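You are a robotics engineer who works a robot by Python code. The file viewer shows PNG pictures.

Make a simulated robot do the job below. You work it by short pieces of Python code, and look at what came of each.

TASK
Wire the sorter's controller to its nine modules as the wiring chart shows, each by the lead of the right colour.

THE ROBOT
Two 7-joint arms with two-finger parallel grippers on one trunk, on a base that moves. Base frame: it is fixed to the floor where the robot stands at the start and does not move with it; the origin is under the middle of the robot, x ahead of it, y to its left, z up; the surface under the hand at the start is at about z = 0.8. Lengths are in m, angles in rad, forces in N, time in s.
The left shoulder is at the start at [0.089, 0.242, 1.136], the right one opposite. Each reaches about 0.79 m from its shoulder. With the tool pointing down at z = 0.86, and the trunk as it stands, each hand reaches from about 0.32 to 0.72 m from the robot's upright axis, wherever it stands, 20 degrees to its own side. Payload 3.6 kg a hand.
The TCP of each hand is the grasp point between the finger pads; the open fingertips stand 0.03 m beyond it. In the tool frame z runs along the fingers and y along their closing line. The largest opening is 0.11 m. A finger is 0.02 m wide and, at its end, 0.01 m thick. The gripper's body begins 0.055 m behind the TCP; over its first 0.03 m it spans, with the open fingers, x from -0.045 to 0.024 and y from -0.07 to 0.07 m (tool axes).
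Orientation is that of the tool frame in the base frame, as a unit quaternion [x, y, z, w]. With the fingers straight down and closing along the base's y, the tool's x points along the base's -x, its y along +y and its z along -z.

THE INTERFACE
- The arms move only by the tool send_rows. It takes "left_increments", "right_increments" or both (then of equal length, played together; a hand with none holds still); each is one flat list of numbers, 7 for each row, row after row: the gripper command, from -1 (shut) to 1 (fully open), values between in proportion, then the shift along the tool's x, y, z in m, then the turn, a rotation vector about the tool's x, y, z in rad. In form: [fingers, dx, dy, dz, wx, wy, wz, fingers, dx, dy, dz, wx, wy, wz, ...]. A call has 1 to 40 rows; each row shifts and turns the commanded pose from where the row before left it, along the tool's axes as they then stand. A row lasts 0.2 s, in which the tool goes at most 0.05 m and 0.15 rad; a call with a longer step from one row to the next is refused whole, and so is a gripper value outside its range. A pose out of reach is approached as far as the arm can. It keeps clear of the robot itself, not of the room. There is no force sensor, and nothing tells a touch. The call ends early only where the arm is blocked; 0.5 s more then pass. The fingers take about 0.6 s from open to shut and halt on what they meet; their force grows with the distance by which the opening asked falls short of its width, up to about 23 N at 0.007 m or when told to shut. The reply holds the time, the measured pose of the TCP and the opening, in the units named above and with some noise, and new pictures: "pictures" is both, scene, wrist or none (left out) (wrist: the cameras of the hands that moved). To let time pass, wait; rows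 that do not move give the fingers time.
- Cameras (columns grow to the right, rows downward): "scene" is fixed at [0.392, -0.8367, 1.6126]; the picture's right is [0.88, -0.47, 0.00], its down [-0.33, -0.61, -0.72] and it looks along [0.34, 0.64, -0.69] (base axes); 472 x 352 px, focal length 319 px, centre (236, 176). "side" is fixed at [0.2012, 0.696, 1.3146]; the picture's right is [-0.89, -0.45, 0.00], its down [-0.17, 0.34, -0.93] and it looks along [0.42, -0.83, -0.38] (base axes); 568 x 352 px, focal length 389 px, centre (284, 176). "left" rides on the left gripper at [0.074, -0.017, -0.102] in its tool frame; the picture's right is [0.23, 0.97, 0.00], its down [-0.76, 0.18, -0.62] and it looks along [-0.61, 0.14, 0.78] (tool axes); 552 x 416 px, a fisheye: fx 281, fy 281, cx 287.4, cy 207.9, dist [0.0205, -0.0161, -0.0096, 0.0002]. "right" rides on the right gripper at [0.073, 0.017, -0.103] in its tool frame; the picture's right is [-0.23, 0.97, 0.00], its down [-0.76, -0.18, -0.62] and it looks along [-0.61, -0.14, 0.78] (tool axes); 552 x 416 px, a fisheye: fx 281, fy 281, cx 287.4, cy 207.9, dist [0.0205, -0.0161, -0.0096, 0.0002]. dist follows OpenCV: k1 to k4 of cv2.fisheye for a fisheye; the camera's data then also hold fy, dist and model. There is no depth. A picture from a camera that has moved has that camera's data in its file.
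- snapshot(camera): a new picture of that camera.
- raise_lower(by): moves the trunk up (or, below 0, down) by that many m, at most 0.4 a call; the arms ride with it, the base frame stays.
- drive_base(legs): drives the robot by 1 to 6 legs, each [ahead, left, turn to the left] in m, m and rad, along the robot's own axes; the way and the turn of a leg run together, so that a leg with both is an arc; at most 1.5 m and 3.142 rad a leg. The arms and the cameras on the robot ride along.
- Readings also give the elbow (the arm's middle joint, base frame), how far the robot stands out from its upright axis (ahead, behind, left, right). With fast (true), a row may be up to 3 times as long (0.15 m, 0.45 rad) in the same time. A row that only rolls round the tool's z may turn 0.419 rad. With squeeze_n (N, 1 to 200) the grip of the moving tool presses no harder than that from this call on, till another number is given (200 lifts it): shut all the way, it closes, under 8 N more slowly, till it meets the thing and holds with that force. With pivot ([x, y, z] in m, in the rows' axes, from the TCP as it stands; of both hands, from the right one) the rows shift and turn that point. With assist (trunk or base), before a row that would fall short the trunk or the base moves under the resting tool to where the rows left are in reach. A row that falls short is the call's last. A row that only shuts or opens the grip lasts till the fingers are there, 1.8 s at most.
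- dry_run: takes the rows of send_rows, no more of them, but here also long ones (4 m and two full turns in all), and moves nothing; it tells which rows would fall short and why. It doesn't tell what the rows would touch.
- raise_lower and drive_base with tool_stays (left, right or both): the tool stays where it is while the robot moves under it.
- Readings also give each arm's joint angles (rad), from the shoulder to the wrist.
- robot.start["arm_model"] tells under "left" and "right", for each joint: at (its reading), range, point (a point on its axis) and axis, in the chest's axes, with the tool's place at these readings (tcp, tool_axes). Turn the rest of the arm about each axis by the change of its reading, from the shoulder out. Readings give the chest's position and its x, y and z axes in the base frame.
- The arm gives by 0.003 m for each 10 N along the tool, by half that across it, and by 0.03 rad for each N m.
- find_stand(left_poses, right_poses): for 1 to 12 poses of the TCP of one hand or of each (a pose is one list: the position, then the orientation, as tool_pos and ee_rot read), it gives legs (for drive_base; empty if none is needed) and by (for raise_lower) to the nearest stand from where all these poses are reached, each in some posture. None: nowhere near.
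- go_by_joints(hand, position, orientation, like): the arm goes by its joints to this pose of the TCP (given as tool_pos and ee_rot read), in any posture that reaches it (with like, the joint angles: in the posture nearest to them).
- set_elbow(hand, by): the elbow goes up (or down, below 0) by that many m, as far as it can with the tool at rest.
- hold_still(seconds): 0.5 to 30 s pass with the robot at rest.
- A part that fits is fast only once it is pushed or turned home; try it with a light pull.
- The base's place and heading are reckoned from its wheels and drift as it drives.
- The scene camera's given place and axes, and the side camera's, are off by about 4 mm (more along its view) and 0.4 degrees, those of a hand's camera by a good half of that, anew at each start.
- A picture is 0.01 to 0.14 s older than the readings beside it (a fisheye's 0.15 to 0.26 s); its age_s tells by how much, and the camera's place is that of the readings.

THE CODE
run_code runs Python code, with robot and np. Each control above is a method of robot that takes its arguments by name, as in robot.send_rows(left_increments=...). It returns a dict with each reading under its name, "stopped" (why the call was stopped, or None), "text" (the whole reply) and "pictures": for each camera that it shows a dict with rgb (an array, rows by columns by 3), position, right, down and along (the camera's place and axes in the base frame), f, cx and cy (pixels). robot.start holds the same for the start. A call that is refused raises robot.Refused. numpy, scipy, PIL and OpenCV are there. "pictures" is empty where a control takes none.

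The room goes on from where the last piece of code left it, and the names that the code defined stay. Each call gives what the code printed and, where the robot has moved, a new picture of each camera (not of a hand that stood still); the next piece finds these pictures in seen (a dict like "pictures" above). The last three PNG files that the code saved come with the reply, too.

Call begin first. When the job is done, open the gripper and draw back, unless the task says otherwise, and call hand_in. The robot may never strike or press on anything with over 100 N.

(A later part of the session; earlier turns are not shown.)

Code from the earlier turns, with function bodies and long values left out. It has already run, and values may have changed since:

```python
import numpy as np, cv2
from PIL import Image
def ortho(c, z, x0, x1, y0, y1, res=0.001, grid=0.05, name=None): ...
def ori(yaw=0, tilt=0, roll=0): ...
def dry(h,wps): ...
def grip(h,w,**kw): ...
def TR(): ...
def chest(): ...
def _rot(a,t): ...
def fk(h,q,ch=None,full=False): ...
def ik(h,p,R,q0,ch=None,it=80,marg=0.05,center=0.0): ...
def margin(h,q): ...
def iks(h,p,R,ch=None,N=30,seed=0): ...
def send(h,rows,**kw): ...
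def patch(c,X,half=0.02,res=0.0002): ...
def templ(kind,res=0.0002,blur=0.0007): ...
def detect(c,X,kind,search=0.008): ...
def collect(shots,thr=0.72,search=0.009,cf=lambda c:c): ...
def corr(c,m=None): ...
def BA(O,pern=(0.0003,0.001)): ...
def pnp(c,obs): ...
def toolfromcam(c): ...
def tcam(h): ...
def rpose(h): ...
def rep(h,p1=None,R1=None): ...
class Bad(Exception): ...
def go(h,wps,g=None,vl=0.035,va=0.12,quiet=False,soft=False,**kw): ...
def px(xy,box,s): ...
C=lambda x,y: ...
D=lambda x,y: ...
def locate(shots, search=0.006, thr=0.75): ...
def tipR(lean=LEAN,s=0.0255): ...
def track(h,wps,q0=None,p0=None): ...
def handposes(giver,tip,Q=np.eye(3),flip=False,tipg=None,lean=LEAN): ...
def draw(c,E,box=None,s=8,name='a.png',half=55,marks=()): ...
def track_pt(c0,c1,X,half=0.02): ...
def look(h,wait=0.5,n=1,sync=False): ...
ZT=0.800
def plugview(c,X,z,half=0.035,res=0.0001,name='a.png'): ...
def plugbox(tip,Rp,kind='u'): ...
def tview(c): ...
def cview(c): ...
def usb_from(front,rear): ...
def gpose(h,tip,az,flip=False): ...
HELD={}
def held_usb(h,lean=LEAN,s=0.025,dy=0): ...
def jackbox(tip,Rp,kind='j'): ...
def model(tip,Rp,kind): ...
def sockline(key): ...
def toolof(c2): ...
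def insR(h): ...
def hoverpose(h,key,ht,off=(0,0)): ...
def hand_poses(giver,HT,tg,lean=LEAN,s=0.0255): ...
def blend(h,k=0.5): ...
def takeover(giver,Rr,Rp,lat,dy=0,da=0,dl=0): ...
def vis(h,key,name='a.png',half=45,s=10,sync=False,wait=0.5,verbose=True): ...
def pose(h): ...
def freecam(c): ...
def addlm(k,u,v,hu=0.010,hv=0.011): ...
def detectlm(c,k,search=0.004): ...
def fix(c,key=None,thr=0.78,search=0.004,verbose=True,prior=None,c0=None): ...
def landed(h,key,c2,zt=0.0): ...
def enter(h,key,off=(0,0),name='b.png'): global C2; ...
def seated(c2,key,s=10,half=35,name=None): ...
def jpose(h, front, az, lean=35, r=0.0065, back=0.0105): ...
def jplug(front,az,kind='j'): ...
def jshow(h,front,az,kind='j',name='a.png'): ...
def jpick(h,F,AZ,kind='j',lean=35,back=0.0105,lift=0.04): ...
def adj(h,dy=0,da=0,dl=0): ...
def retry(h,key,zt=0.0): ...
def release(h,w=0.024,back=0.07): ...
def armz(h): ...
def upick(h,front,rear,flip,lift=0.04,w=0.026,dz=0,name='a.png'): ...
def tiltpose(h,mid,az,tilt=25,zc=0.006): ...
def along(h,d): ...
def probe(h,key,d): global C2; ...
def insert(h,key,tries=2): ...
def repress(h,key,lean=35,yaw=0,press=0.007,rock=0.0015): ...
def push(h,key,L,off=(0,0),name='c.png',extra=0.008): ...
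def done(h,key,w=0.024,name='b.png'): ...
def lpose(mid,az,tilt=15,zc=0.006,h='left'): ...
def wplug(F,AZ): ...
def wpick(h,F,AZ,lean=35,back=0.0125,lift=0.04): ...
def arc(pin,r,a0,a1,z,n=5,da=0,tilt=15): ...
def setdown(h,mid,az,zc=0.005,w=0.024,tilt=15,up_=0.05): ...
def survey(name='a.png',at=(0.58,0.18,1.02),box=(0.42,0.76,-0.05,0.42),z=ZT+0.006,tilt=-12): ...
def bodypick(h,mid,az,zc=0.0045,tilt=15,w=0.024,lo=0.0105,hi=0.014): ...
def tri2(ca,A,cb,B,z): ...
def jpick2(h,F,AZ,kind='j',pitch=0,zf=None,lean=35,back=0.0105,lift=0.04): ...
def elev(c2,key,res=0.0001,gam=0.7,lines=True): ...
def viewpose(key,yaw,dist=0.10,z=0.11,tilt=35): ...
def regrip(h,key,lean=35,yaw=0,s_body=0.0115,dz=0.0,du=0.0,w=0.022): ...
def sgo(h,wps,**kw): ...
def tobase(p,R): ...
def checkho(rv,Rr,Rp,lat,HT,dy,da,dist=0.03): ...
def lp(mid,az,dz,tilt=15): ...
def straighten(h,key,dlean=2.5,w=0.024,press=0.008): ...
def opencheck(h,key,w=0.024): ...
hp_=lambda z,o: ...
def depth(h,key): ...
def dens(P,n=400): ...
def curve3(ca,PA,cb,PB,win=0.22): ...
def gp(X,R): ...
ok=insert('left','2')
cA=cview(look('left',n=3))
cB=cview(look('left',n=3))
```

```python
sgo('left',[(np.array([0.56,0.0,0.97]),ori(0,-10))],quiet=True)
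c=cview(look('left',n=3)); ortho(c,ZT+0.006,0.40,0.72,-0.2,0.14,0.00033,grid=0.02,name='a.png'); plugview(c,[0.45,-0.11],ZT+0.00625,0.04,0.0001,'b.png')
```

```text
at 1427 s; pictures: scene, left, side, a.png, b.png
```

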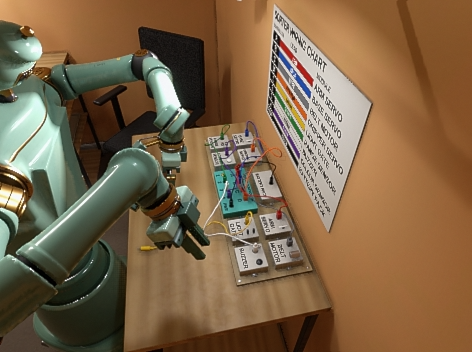

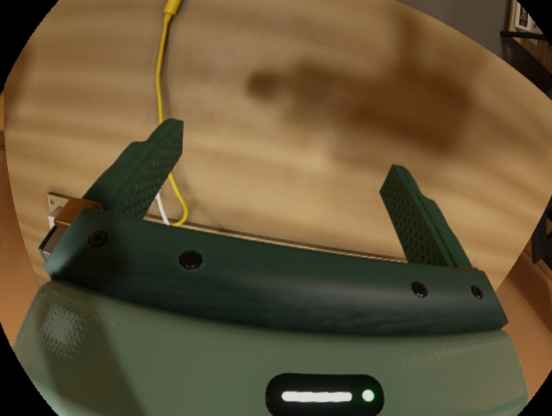

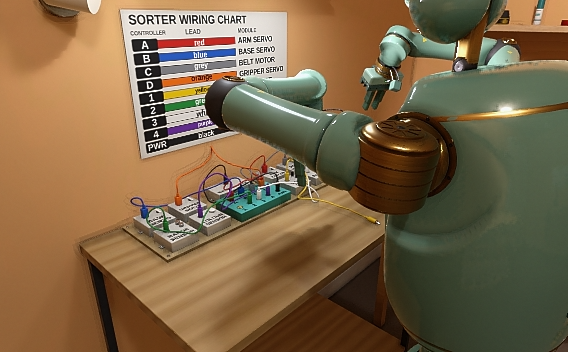

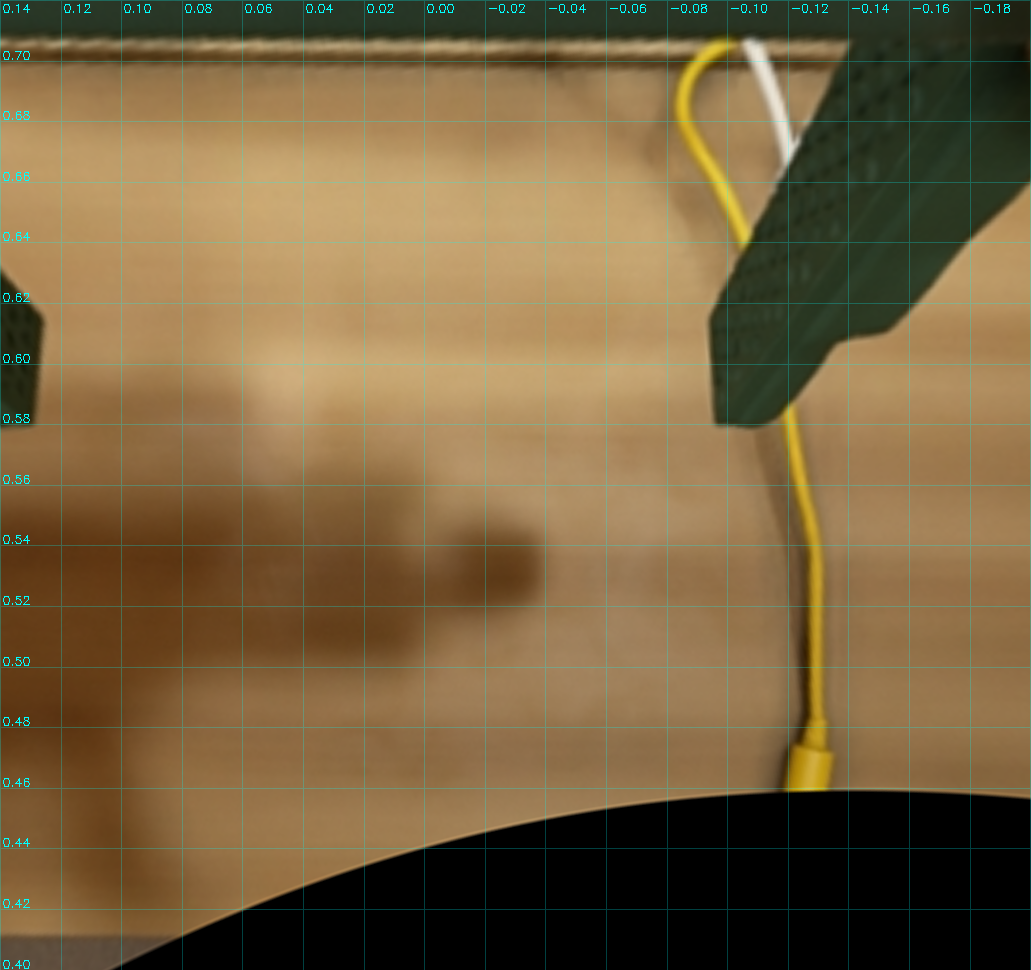

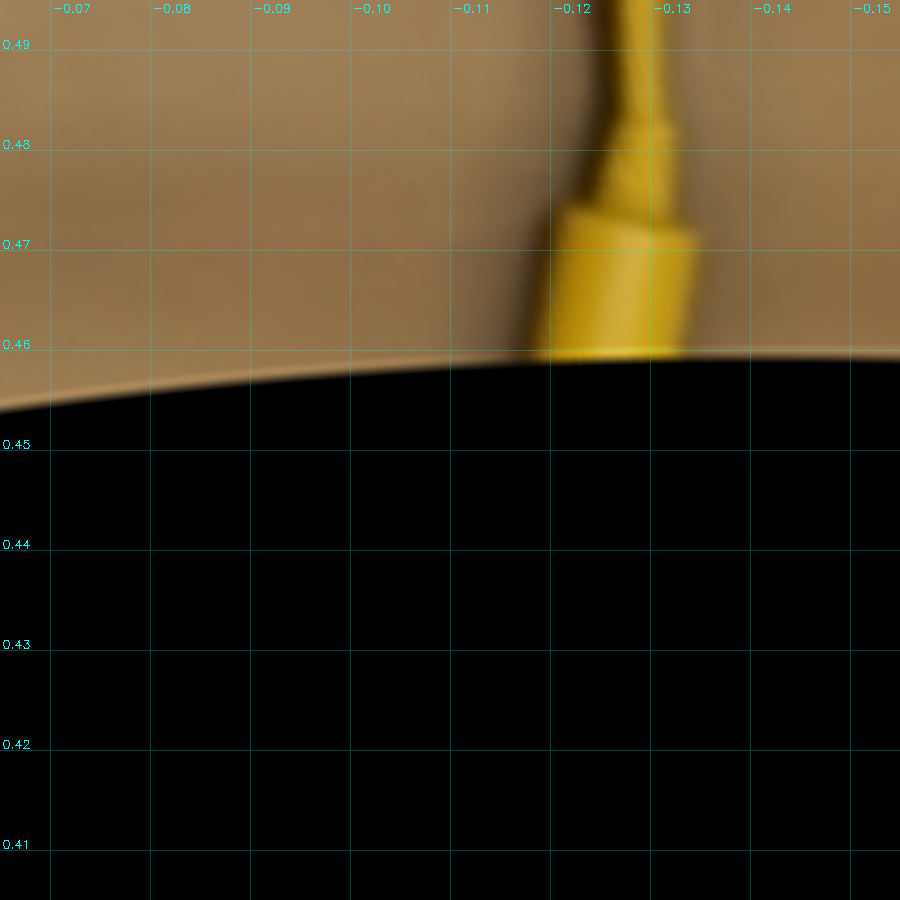

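```python
mid=(0.4605,-0.1255)
for tl in [10,15,25]:
    p1,R1=lpose(mid,169,tl,0.0045,'left')
    print('left body',tl,dry('left',[(p1+[0,0,0.06],R1),(p1,R1)])[:200])
for F_,az_ in [((0.52,0.08),125),((0.54,0.10),115),((0.50,0.04),135),((0.55,0.12),100)]:
    p,R=jpose('left',F_,az_,r=0.00625)
    print(F_,az_,dry('left',[(p+[0,0,0.10],ori(az_+180,-20)),(p+[0,0,0.03],R),(p,R)])[:260])
```

```text
left body 10 every row is in reach
left body 15 every row is in reach
left body 25 every row is in reach
(0.52, 0.08) 125 left hand would fall short: row 2, 3 (row 2: joint 5 at its end (1 is at the shoulder); short by 0.03 m and 0.262 rad; another posture of the arm reaches the last pose; with assist the robot looks for a place from which the rows are in reach)
(0.54, 0.1) 115 left hand would fall short: row 2, 3 (row 2: joint 5 at its end (1 is at the shoulder); short by 0.019 m and 0.175 rad; another posture of the arm reaches the last pose; with assist the robot looks for a place from which the rows are in reach)
(0.5, 0.04) 135 left hand would fall short: row 2, 3 (row 2: joint 5 at its end (1 is at the shoulder); short by 0.035 m and 0.314 rad; the last pose is in reach with the trunk moved by -0.05 m; with assist the robot looks for a place from which the rows are in reach)
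(0.55, 0.12) 100 every row is in reach
at 1427 s; pictures: scene, side
```

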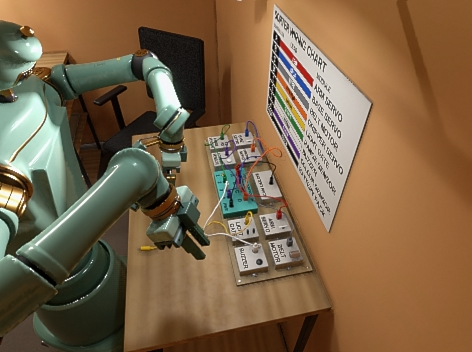

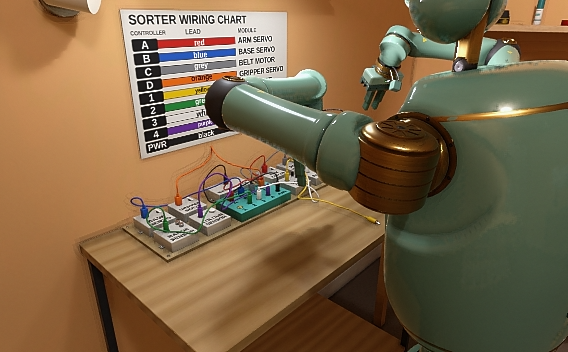

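```python
p1,R1=lpose(mid,169,15,0.0045,'left'); grip('left',0.03)
sgo('left',[(p1+[0,0,0.08],R1),(p1+[0,0,0.035],R1)],vl=0.025,quiet=True); blend('left',0.8)
c=cview(look('left',n=3)); plugview(c,[0.46,-0.125],ZT+0.00625,0.04,0.0001,'b.png')
```

```text
blend left [-1.6 -0.9  1.1] [1.8 4.3 1. ]
at 1431 s; pictures: scene, left, side, b.png
```

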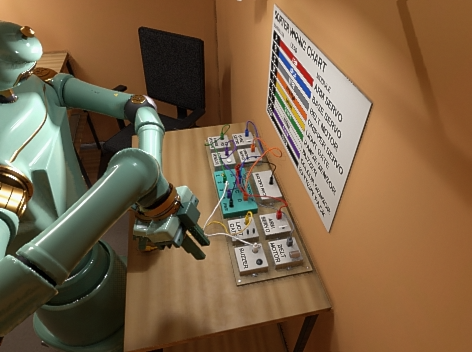

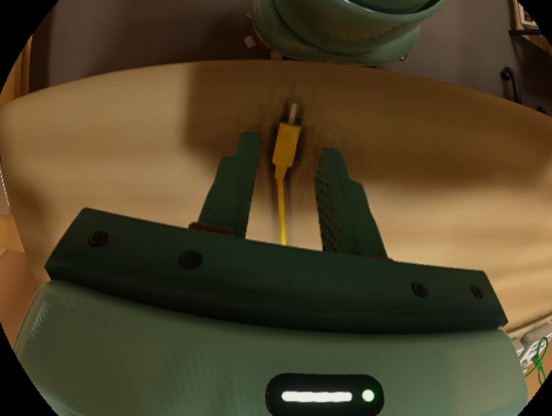

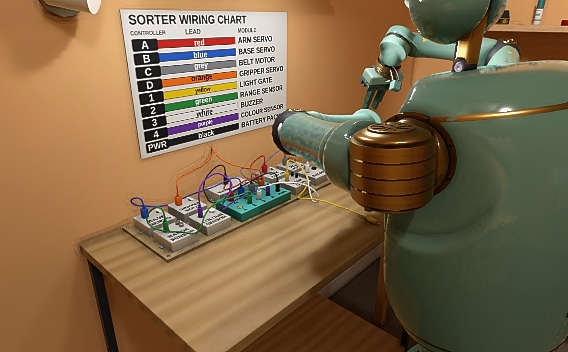

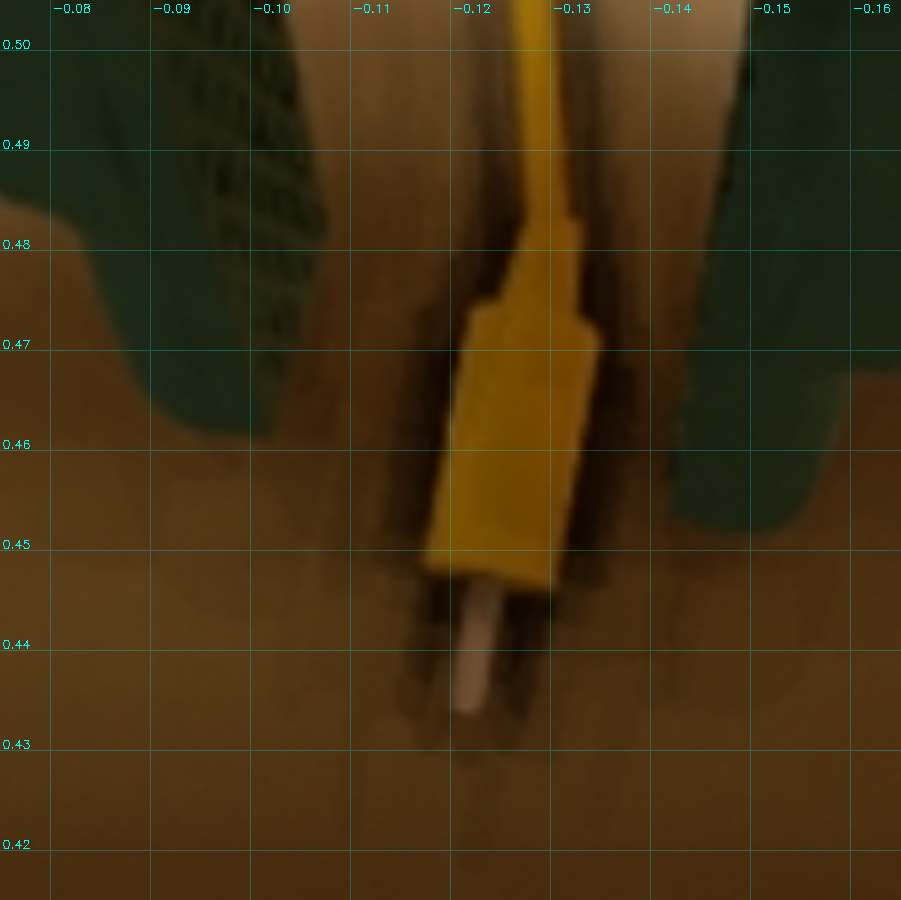

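```python
mid=(0.4603,-0.1258)
bodypick('left',mid,169.5,0.0045,15,0.024)
wp=[lp(mid,169.5,0.025,15),lp((0.485,-0.02),145,0.03,15),lp((0.53,0.05),118,0.03,15),lp((0.56,0.075),97,0.025,15)]
sgo('left',wp,vl=0.015)
c=look('left',n=2)
```

```text
width 0.0116
left p=[0.5606 0.0675 0.8583] w=0.0116 q=[ 1.56  0.18 -1.64  1.7   2.14 -2.17  0.86] err mm=[ 0.8  0.3 -1.7] deg=[-0.2  0.1 -0. ]
at 1439 s; pictures: scene, left, side
```

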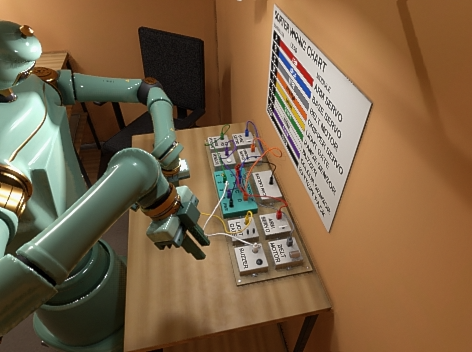

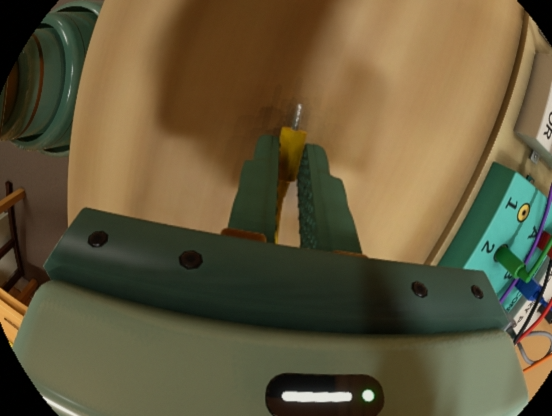

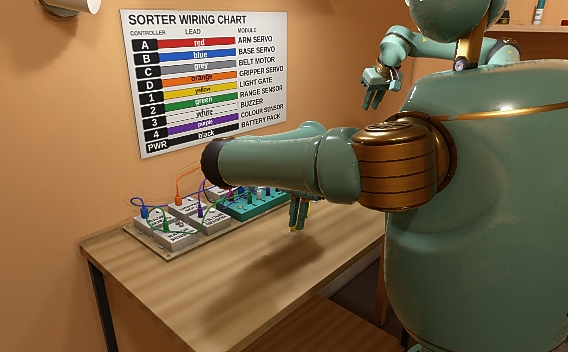

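```python
setdown('left',(0.56,0.075),97,0.0048,0.024,15,0.04)
robot.hold_still(seconds=1.0)
c=cview(look('left',n=3)); plugview(c,[0.56,0.075],ZT+0.00625,0.045,0.0001,'b.png')
```

```text
blend left [-0.9  0.5 -1.8] [-3.8  0.1  4.2]
at 1447 s; pictures: scene, left, side, b.png
```

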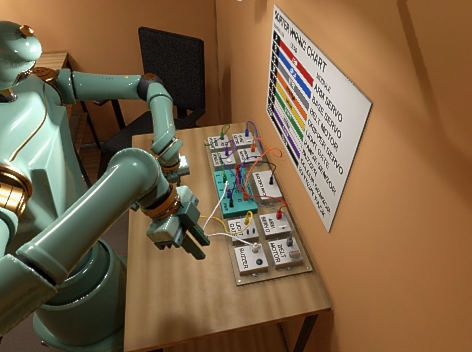

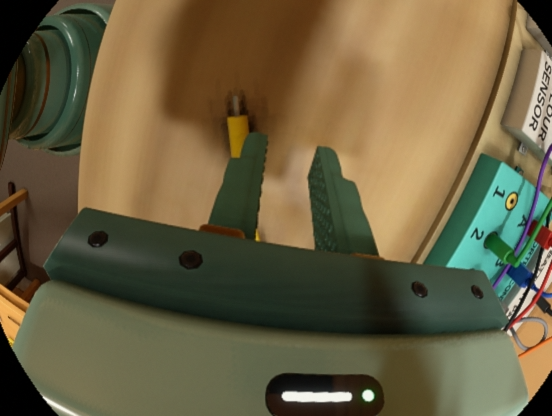

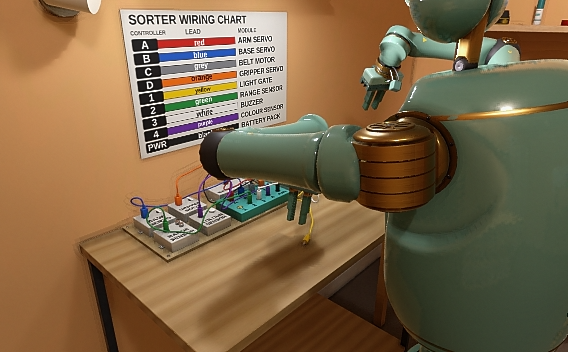

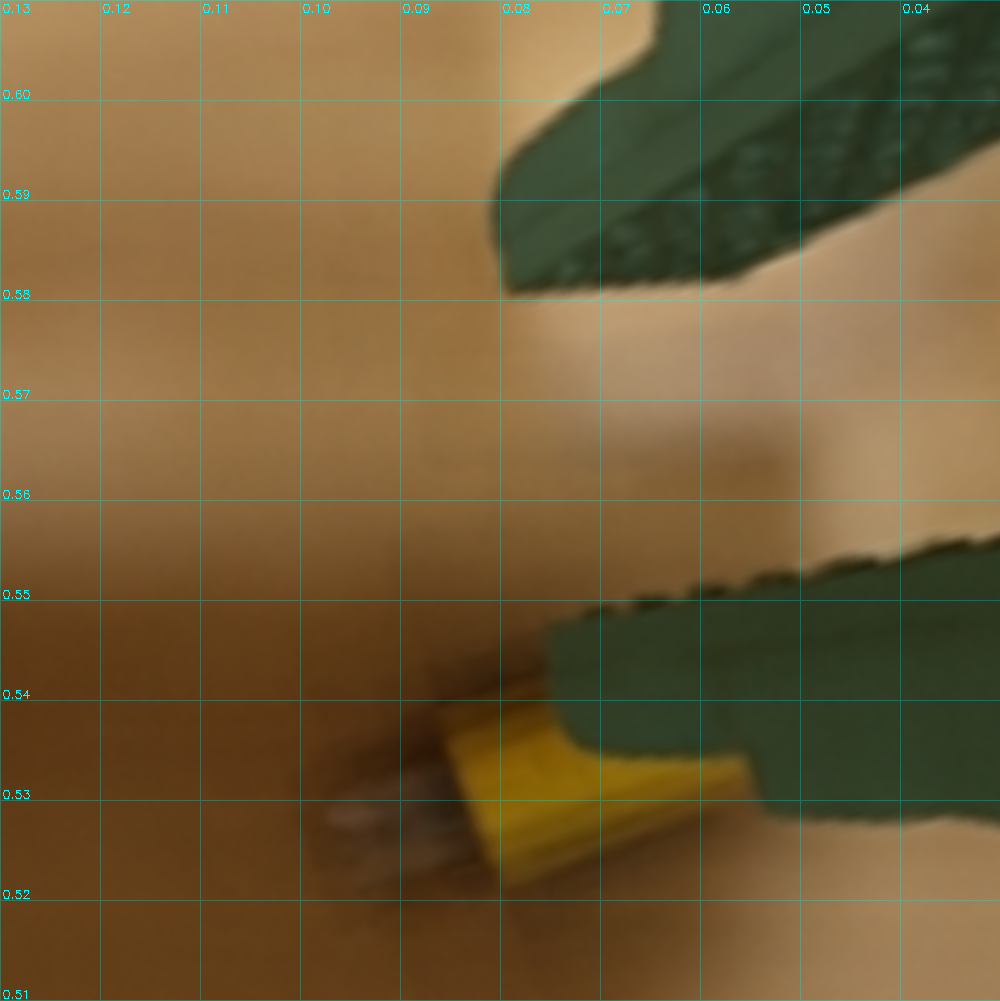

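```python
sgo('left',[lp((0.53,0.06),115,0.10,15)],vl=0.025,quiet=True); grip('left',0.09)
robot.hold_still(seconds=3.0)
c=cview(look('left',n=3)); plugview(c,[0.525,0.06],ZT+0.00625,0.05,0.0001,'b.png')
```

```text
at 1458 s; pictures: scene, left, side, b.png
```

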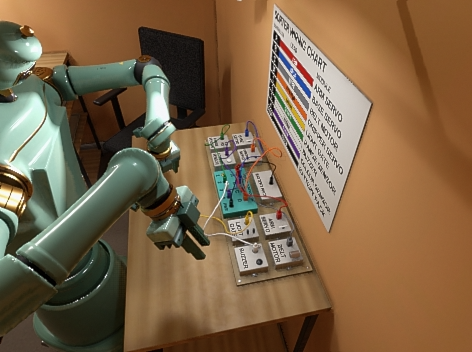

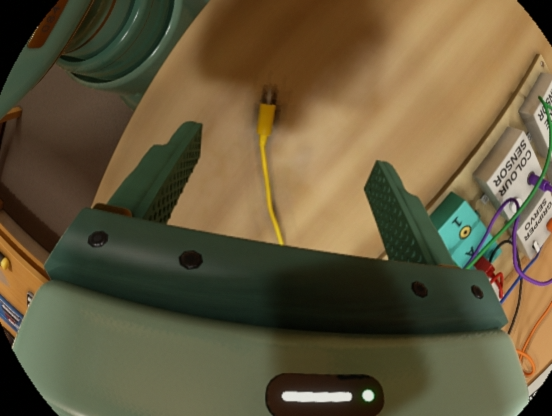

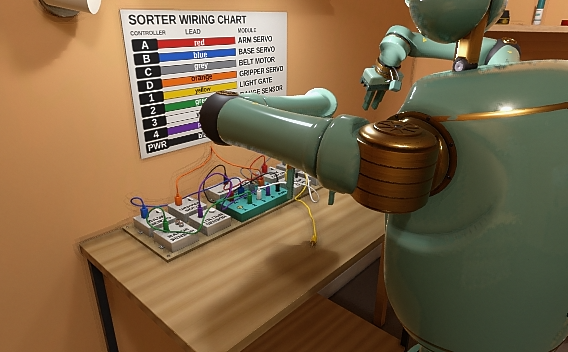

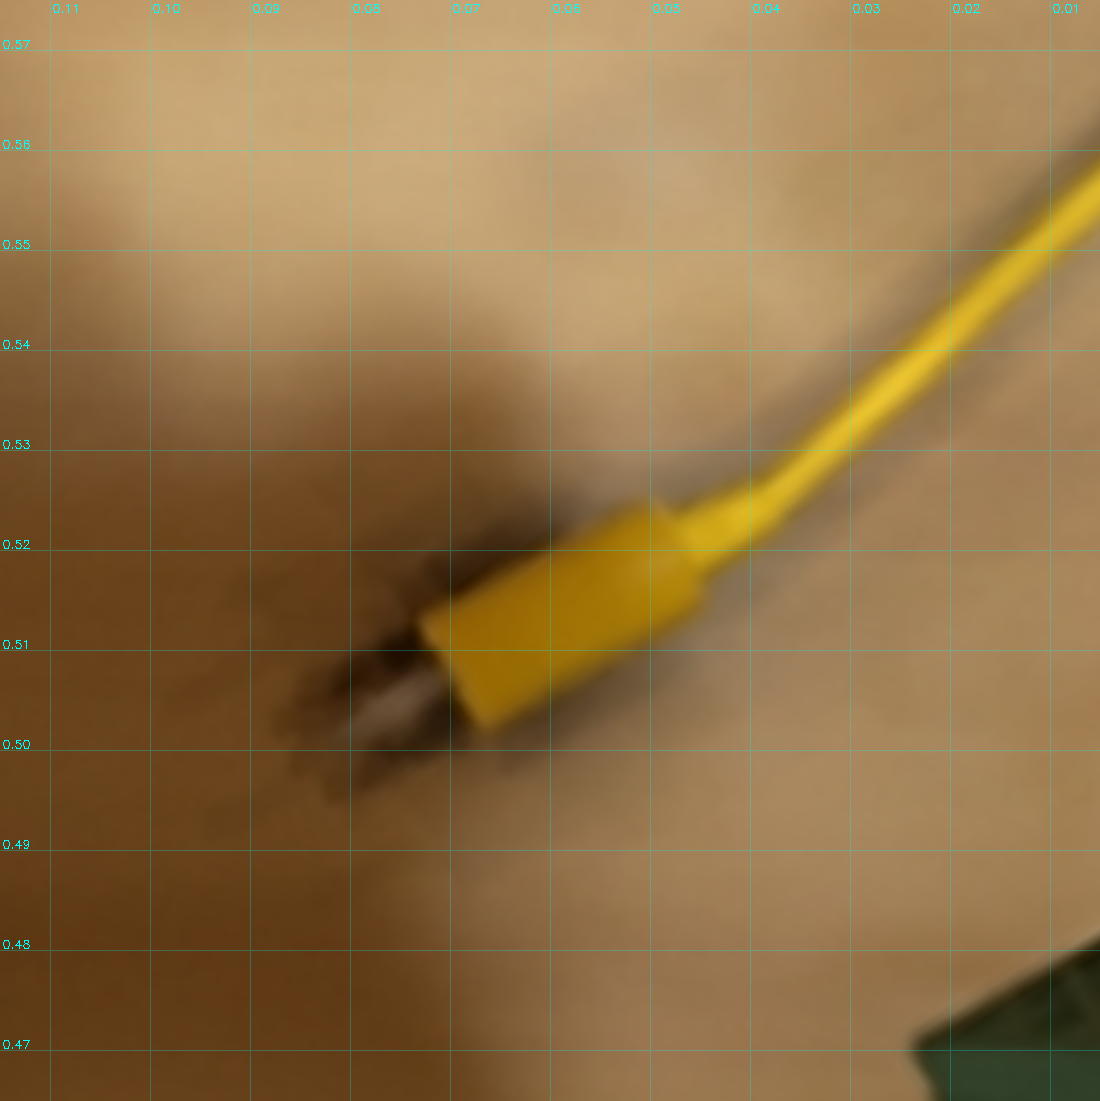

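```python
sgo('left',[(np.array([0.55,0.2,1.02]),ori(-45,-10)),(np.array([0.56,0.40,1.05]),ori(-25,-10))],quiet=True)
F=(0.5075,0.0698);AZ=118
p,R=jpose('right',F,AZ,r=0.00625)
tip,Rp=jplug(F,AZ,'j'); HELD['right']=dict(tip=np.array([0.0105,0.0004,0.0505]),Rp=R.T@Rp,kind='j',lean=37)
w1=[(np.array([0.62,-0.22,1.05]),ori(-10,25)),(np.array([0.56,-0.08,0.98]),ori(-35,0)),(p+[0,0,0.08],ori(AZ+180,-40)),(p+[0,0,0.03],R)]
w2=[(p,R),(np.array([0.54,0.03,0.90]),ori(-55,-35)),(np.array([0.57,0.04,0.94]),ori(-25,5)),hoverpose('right','1',0.04,(-0.08,-0.02)),hoverpose('right','1',0.004),hoverpose('right','1',-0.022)]
print(dry('right',w1+w2)); HELD.pop('right')
```

```text
every row is in reach
at 1460 s; pictures: scene, left, side
```

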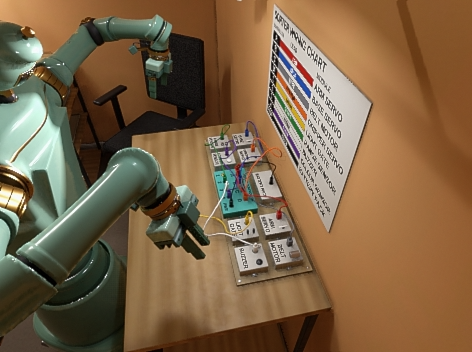

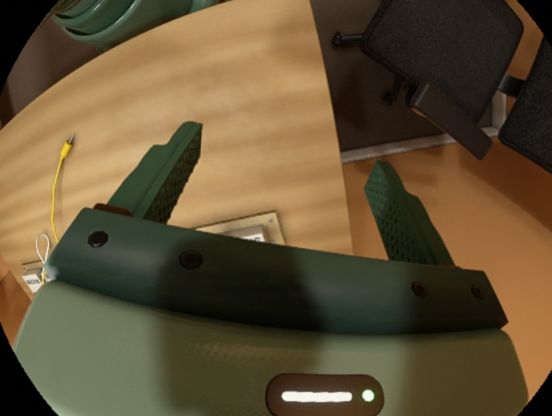

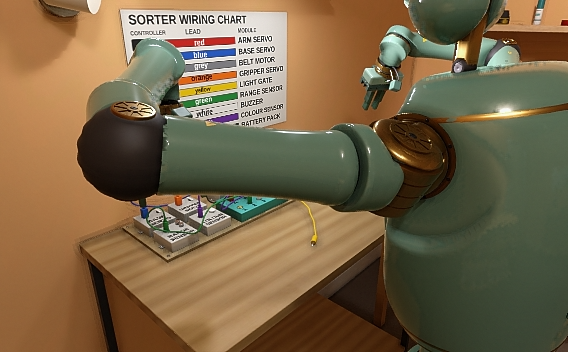

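```python
grip('right',0.034); sgo('right',w1,vl=0.025); blend('right',0.8); c=jshow('right',F,AZ,'j')
```

```text
right p=[0.5214 0.0408 0.8559] w=0.0336 q=[ 1.27  0.59 -1.49  1.78 -1.44  1.1  -1.51] err mm=[-1.2  0.2 -0.7] deg=[-0.1 -0.   0.1]
  blend right [-1.2  0.7  0.5] [-2.1 -0.9 -0.1]
at 1467 s; pictures: scene, right, side, a.png
```

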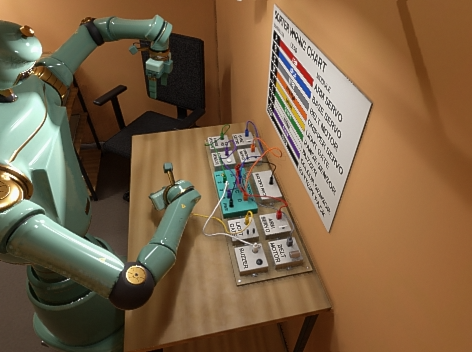

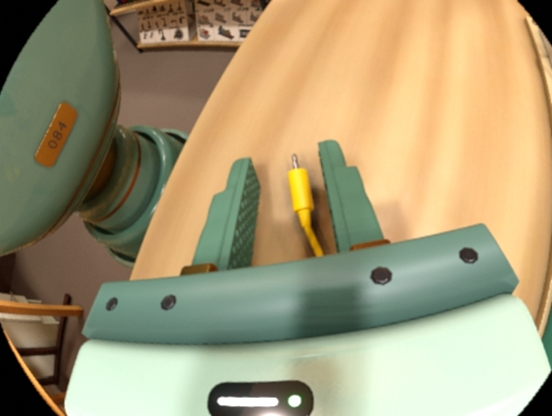

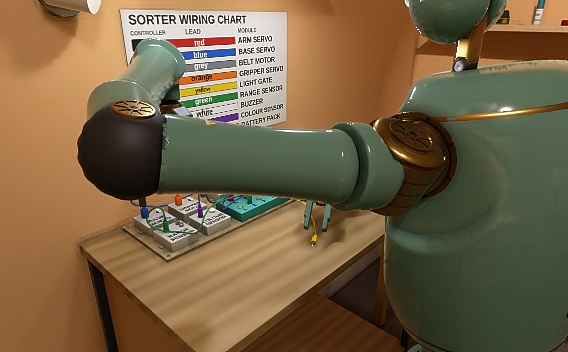

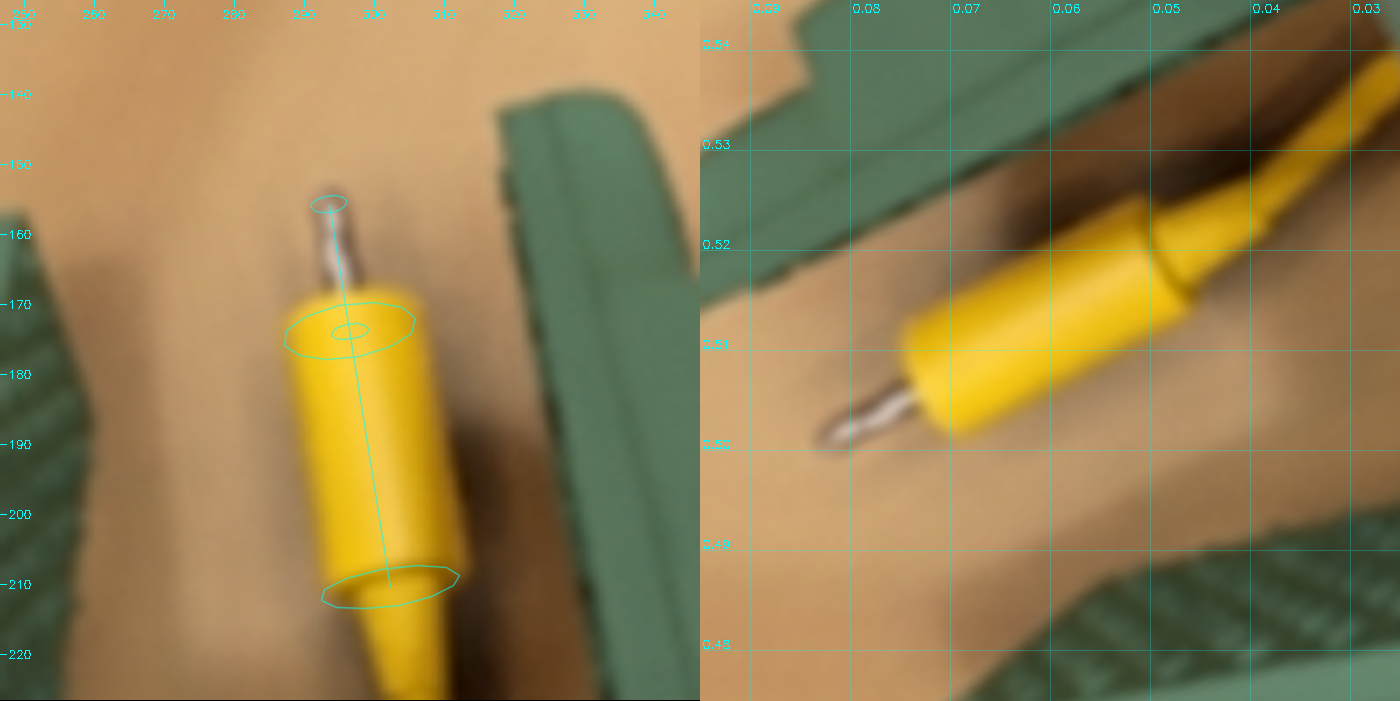

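```python
F=(0.5073,0.0707)
grip('right',0.025); c=jpick2('right',F,AZ,'j',back=0.0115,lift=0.03)
```

```text
at pick [ 0.5  0.6 -0.5] [ 0.4  0.2 -1.1]
width 0.0117
[0.0105 0.0004 0.0505] 0.0117
at 1471 s; pictures: scene, right, side, a.png
```

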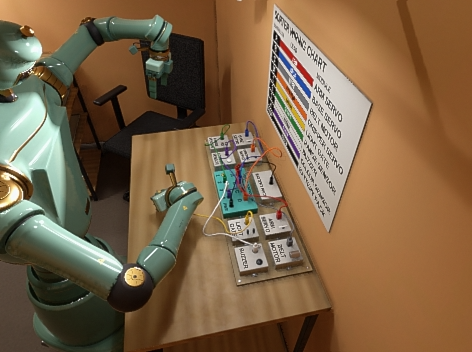

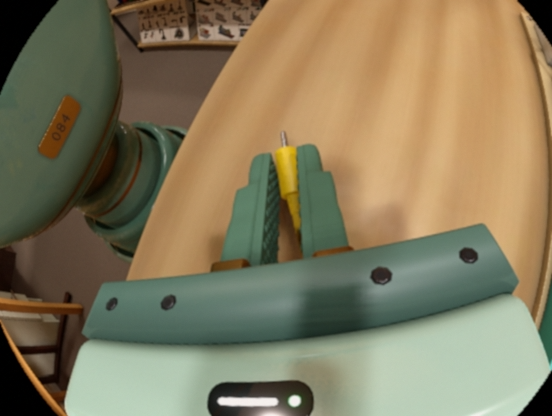

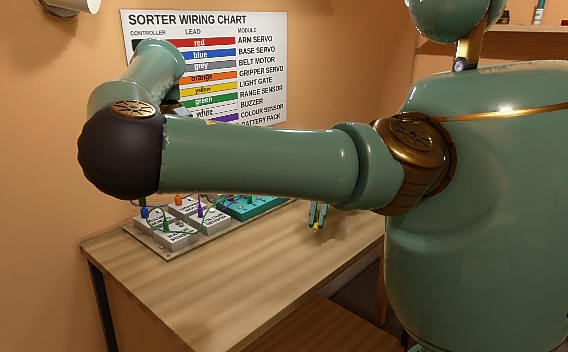

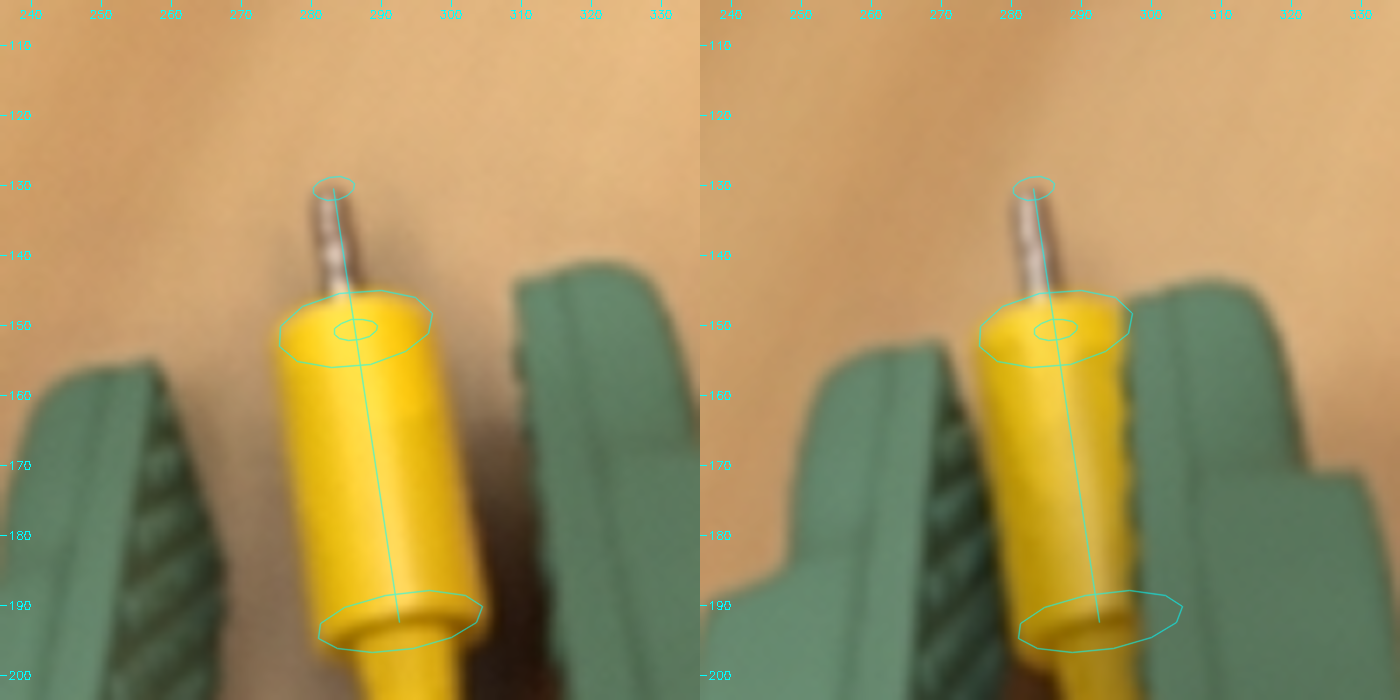

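```python
adj('right',-0.0003,-0.0007); along('right',-0.0013); HELD['right']['lean']=37
sgo('right',[(np.array([0.545,0.03,0.89]),ori(-55,-35)),(np.array([0.58,0.04,0.92]),ori(-25,5)),hoverpose('right','1',0.025,(-0.075,-0.015))],vl=0.015)
d,c2=vis('right','1',half=110,s=4,sync=True)
s=robot.snapshot(camera='scene')['pictures']['scene']['rgb']; Image.fromarray(cv2.resize(s[130:300,120:320],None,fx=5,fy=5,interpolation=cv2.INTER_CUBIC)).save('b.png')
```

```text
right p=[0.6398 0.0885 0.9092] w=0.0115 q=[ 2.06 -0.06 -2.09  1.76 -2.45  1.4  -1.52] err mm=[-0.6 -0.3  0.4] deg=[ 0.1 -0.1  0.2]
  pnp n=6 rms 0.03 rot [-1.  1.  0.] | tip [-74.5 -14.1  26. ] cmd [-75. -15.  25.] read [-75.3 -14.7  25.8] w 0.0115
at 1476 s; pictures: scene, right, side, a.png, b.png
```

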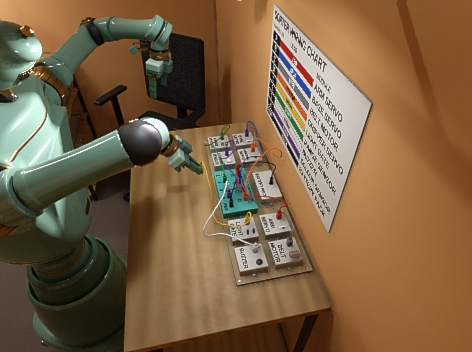

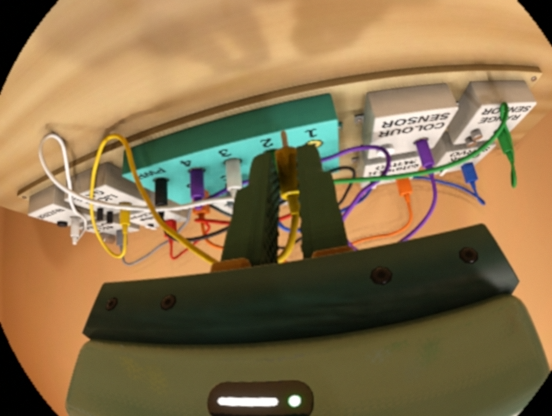

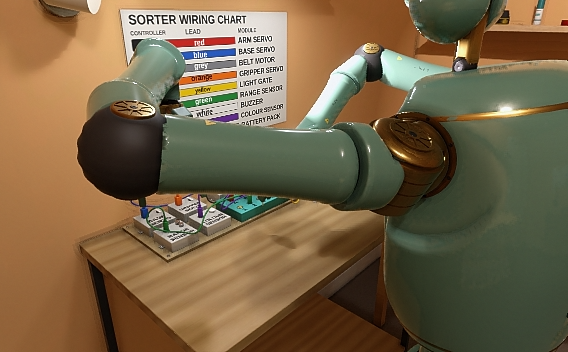

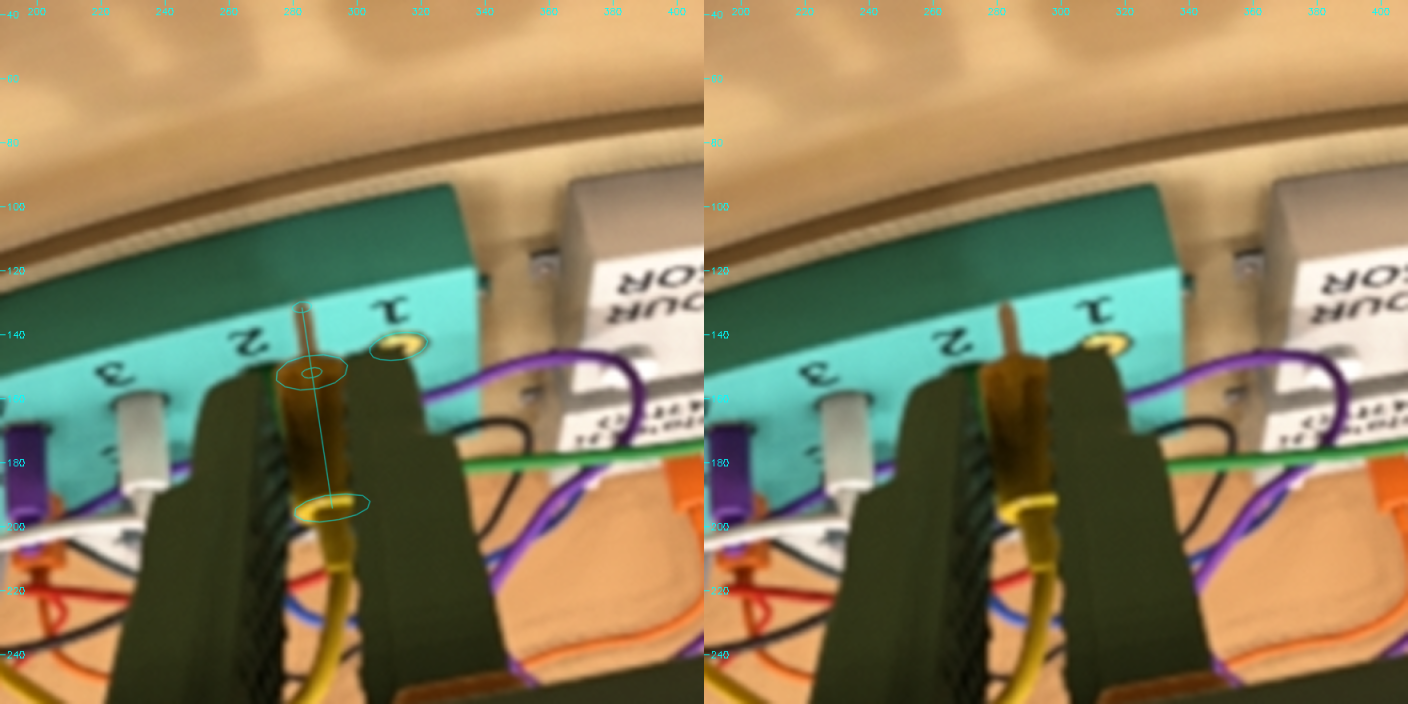

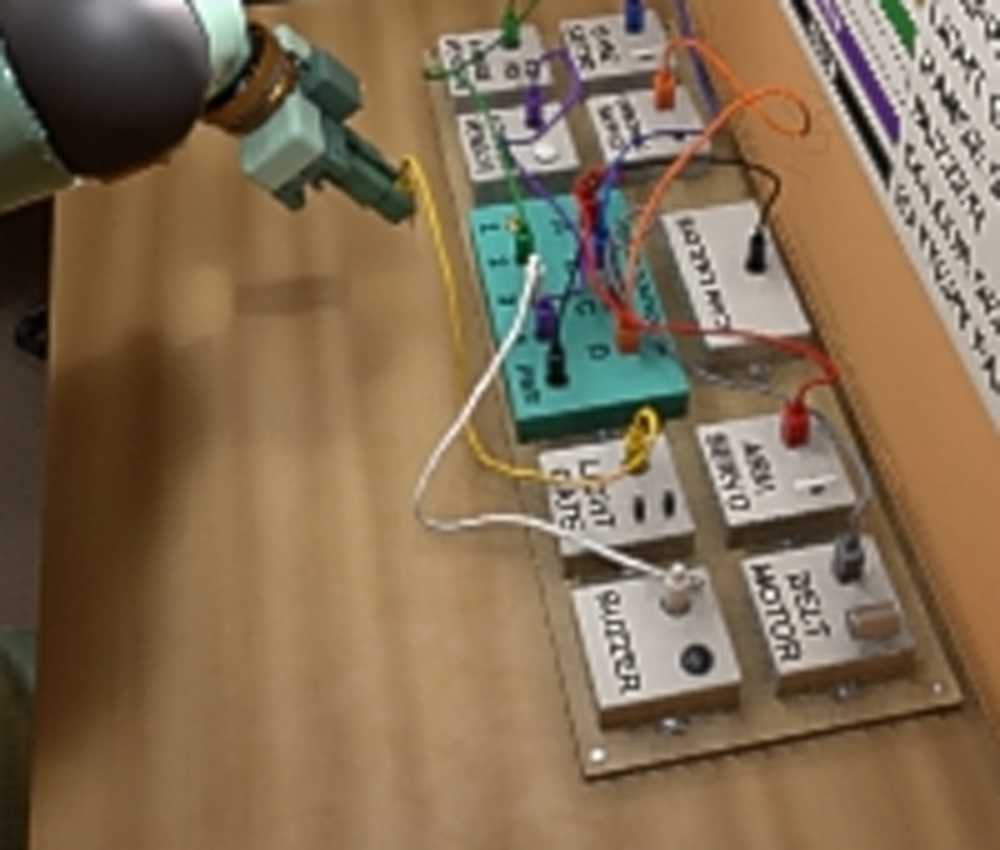

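```python
sgo('right',[hoverpose('right','1',0.006,(-0.04,0.0))],vl=0.01,quiet=True)
d,c2=vis('right','1',None,sync=True)
sgo('right',[hoverpose('right','1',0.0035,(-0.025,0.0)),hoverpose('right','1',0.0035,(0.001,0.0))],vl=0.004,quiet=True)
d,c2=vis('right','1',half=80,s=6,sync=True)
```

```text
pnp n=5 rms 0.03 rot [0. 1. 1.] | tip [-40.   -0.5   6. ] cmd [-40.   0.   6.] read [-41.   -0.1   5.7] w 0.0115
  pnp n=7 rms 0.04 rot [-1.  2.  1.] | tip [0.8 0.1 2.8] cmd [1.  0.  3.5] read [-0.2 -1.6  2.3] w 0.0115
at 1481 s; pictures: scene, right, side, a.png
```

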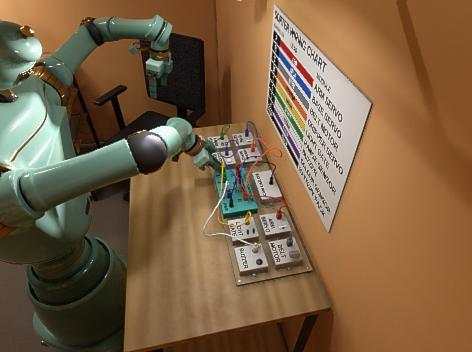

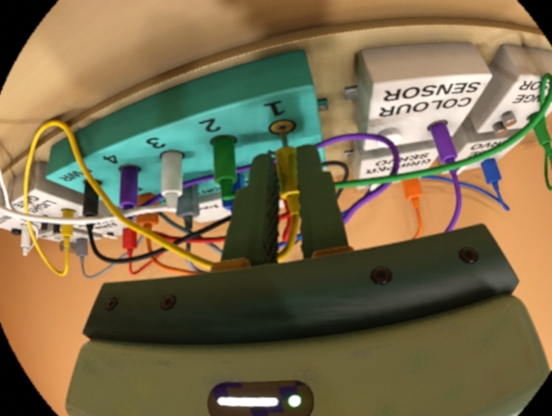

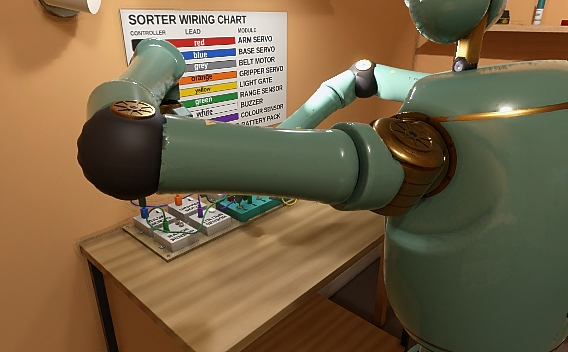

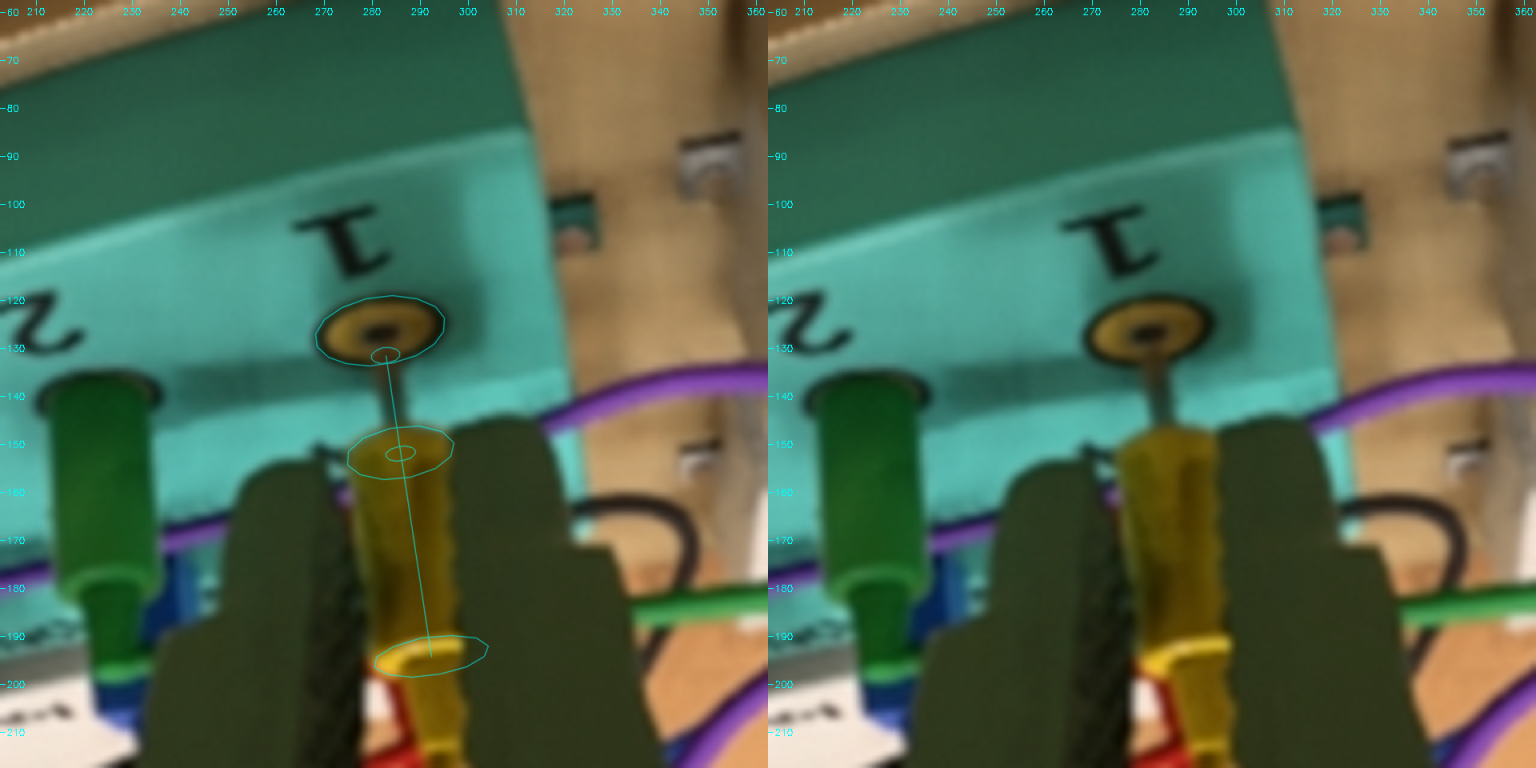

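```python
ok=insert('right','1'); print(ok,depth('right','1'))
if depth('right','1')<-0.011: opencheck('right','1',w=0.023)
```

```text
pnp n=7 rms 0.04 rot [-1.  2.  1.] | tip [ 0.2 -0.5  4.2] cmd [0. 0. 4.] read [-1.8 -0.7  2.9] w 0.0115
  pnp n=7 rms 0.04 rot [-0.  2.  1.] | tip [-0.4 -0.1  3.4] cmd [0. 0. 3.] read [-1.8 -0.9  3.6] w 0.0115
  pnp n=6 rms 0.08 rot [ 0.  0. -0.] | tip [-0.1  0.1 -3.2] cmd [ 0.   0.  -4.5] read [-0.5  0.2 -1.9] w 0.0117
  pnp n=4 rms 0.08 rot [-1.  0. -1.] | tip [-0.1  0.1 -6.9] cmd [ 0.  0. -9.] read [-1.3  0.4 -7.7] w 0.0117
  pnp n=6 rms 0.07 rot [-1.  1.  2.] | tip [-0.2  0.1 -9.3] cmd [ -0.1   0.1 -14.5] read [-0.9  1.4 -9.6] w 0.0117
  pnp n=6 rms 0.07 rot [-0.  0.  2.] | tip [ -0.2   0.  -13.1] cmd [ -0.2   0.  -18.5] read [ -0.9  -0.8 -11.9] w 0.0117
  pnp n=6 rms 0.08 rot [-1. -1.  0.] | tip [ -0.1  -0.  -13.2] cmd [ -0.1   0.  -21.5] read [ -0.3   0.3 -13.3] w 0.0117
  pnp n=6 rms 0.07 rot [-0. -2. -1.] | tip [  0.1  -0.1 -13. ] cmd [ -0.1  -0.  -11.6] read [ -1.4   0.7 -13.5] w 0.0118
  pnp n=6 rms 0.09 rot [-1. -3.  1.] | tip [  0.1   0.  -13.2] cmd [ -0.1  -0.  -21.2] read [ -0.8   1.  -13.2] w 0.012
pushed to -13.2, light pull -13.0, pressed again -13.2, corrected depth -13.1
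True -0.013659029895566444
  pnp n=6 rms 0.05 rot [-0. -3. -2.] | tip [ -0.4   0.6 -13.5] cmd [ -0.1  -0.  -13.7] read [ -1.3   0.2 -13.6] w 0.0228
at 1497 s; pictures: scene, right, side, c.png, b.png
```

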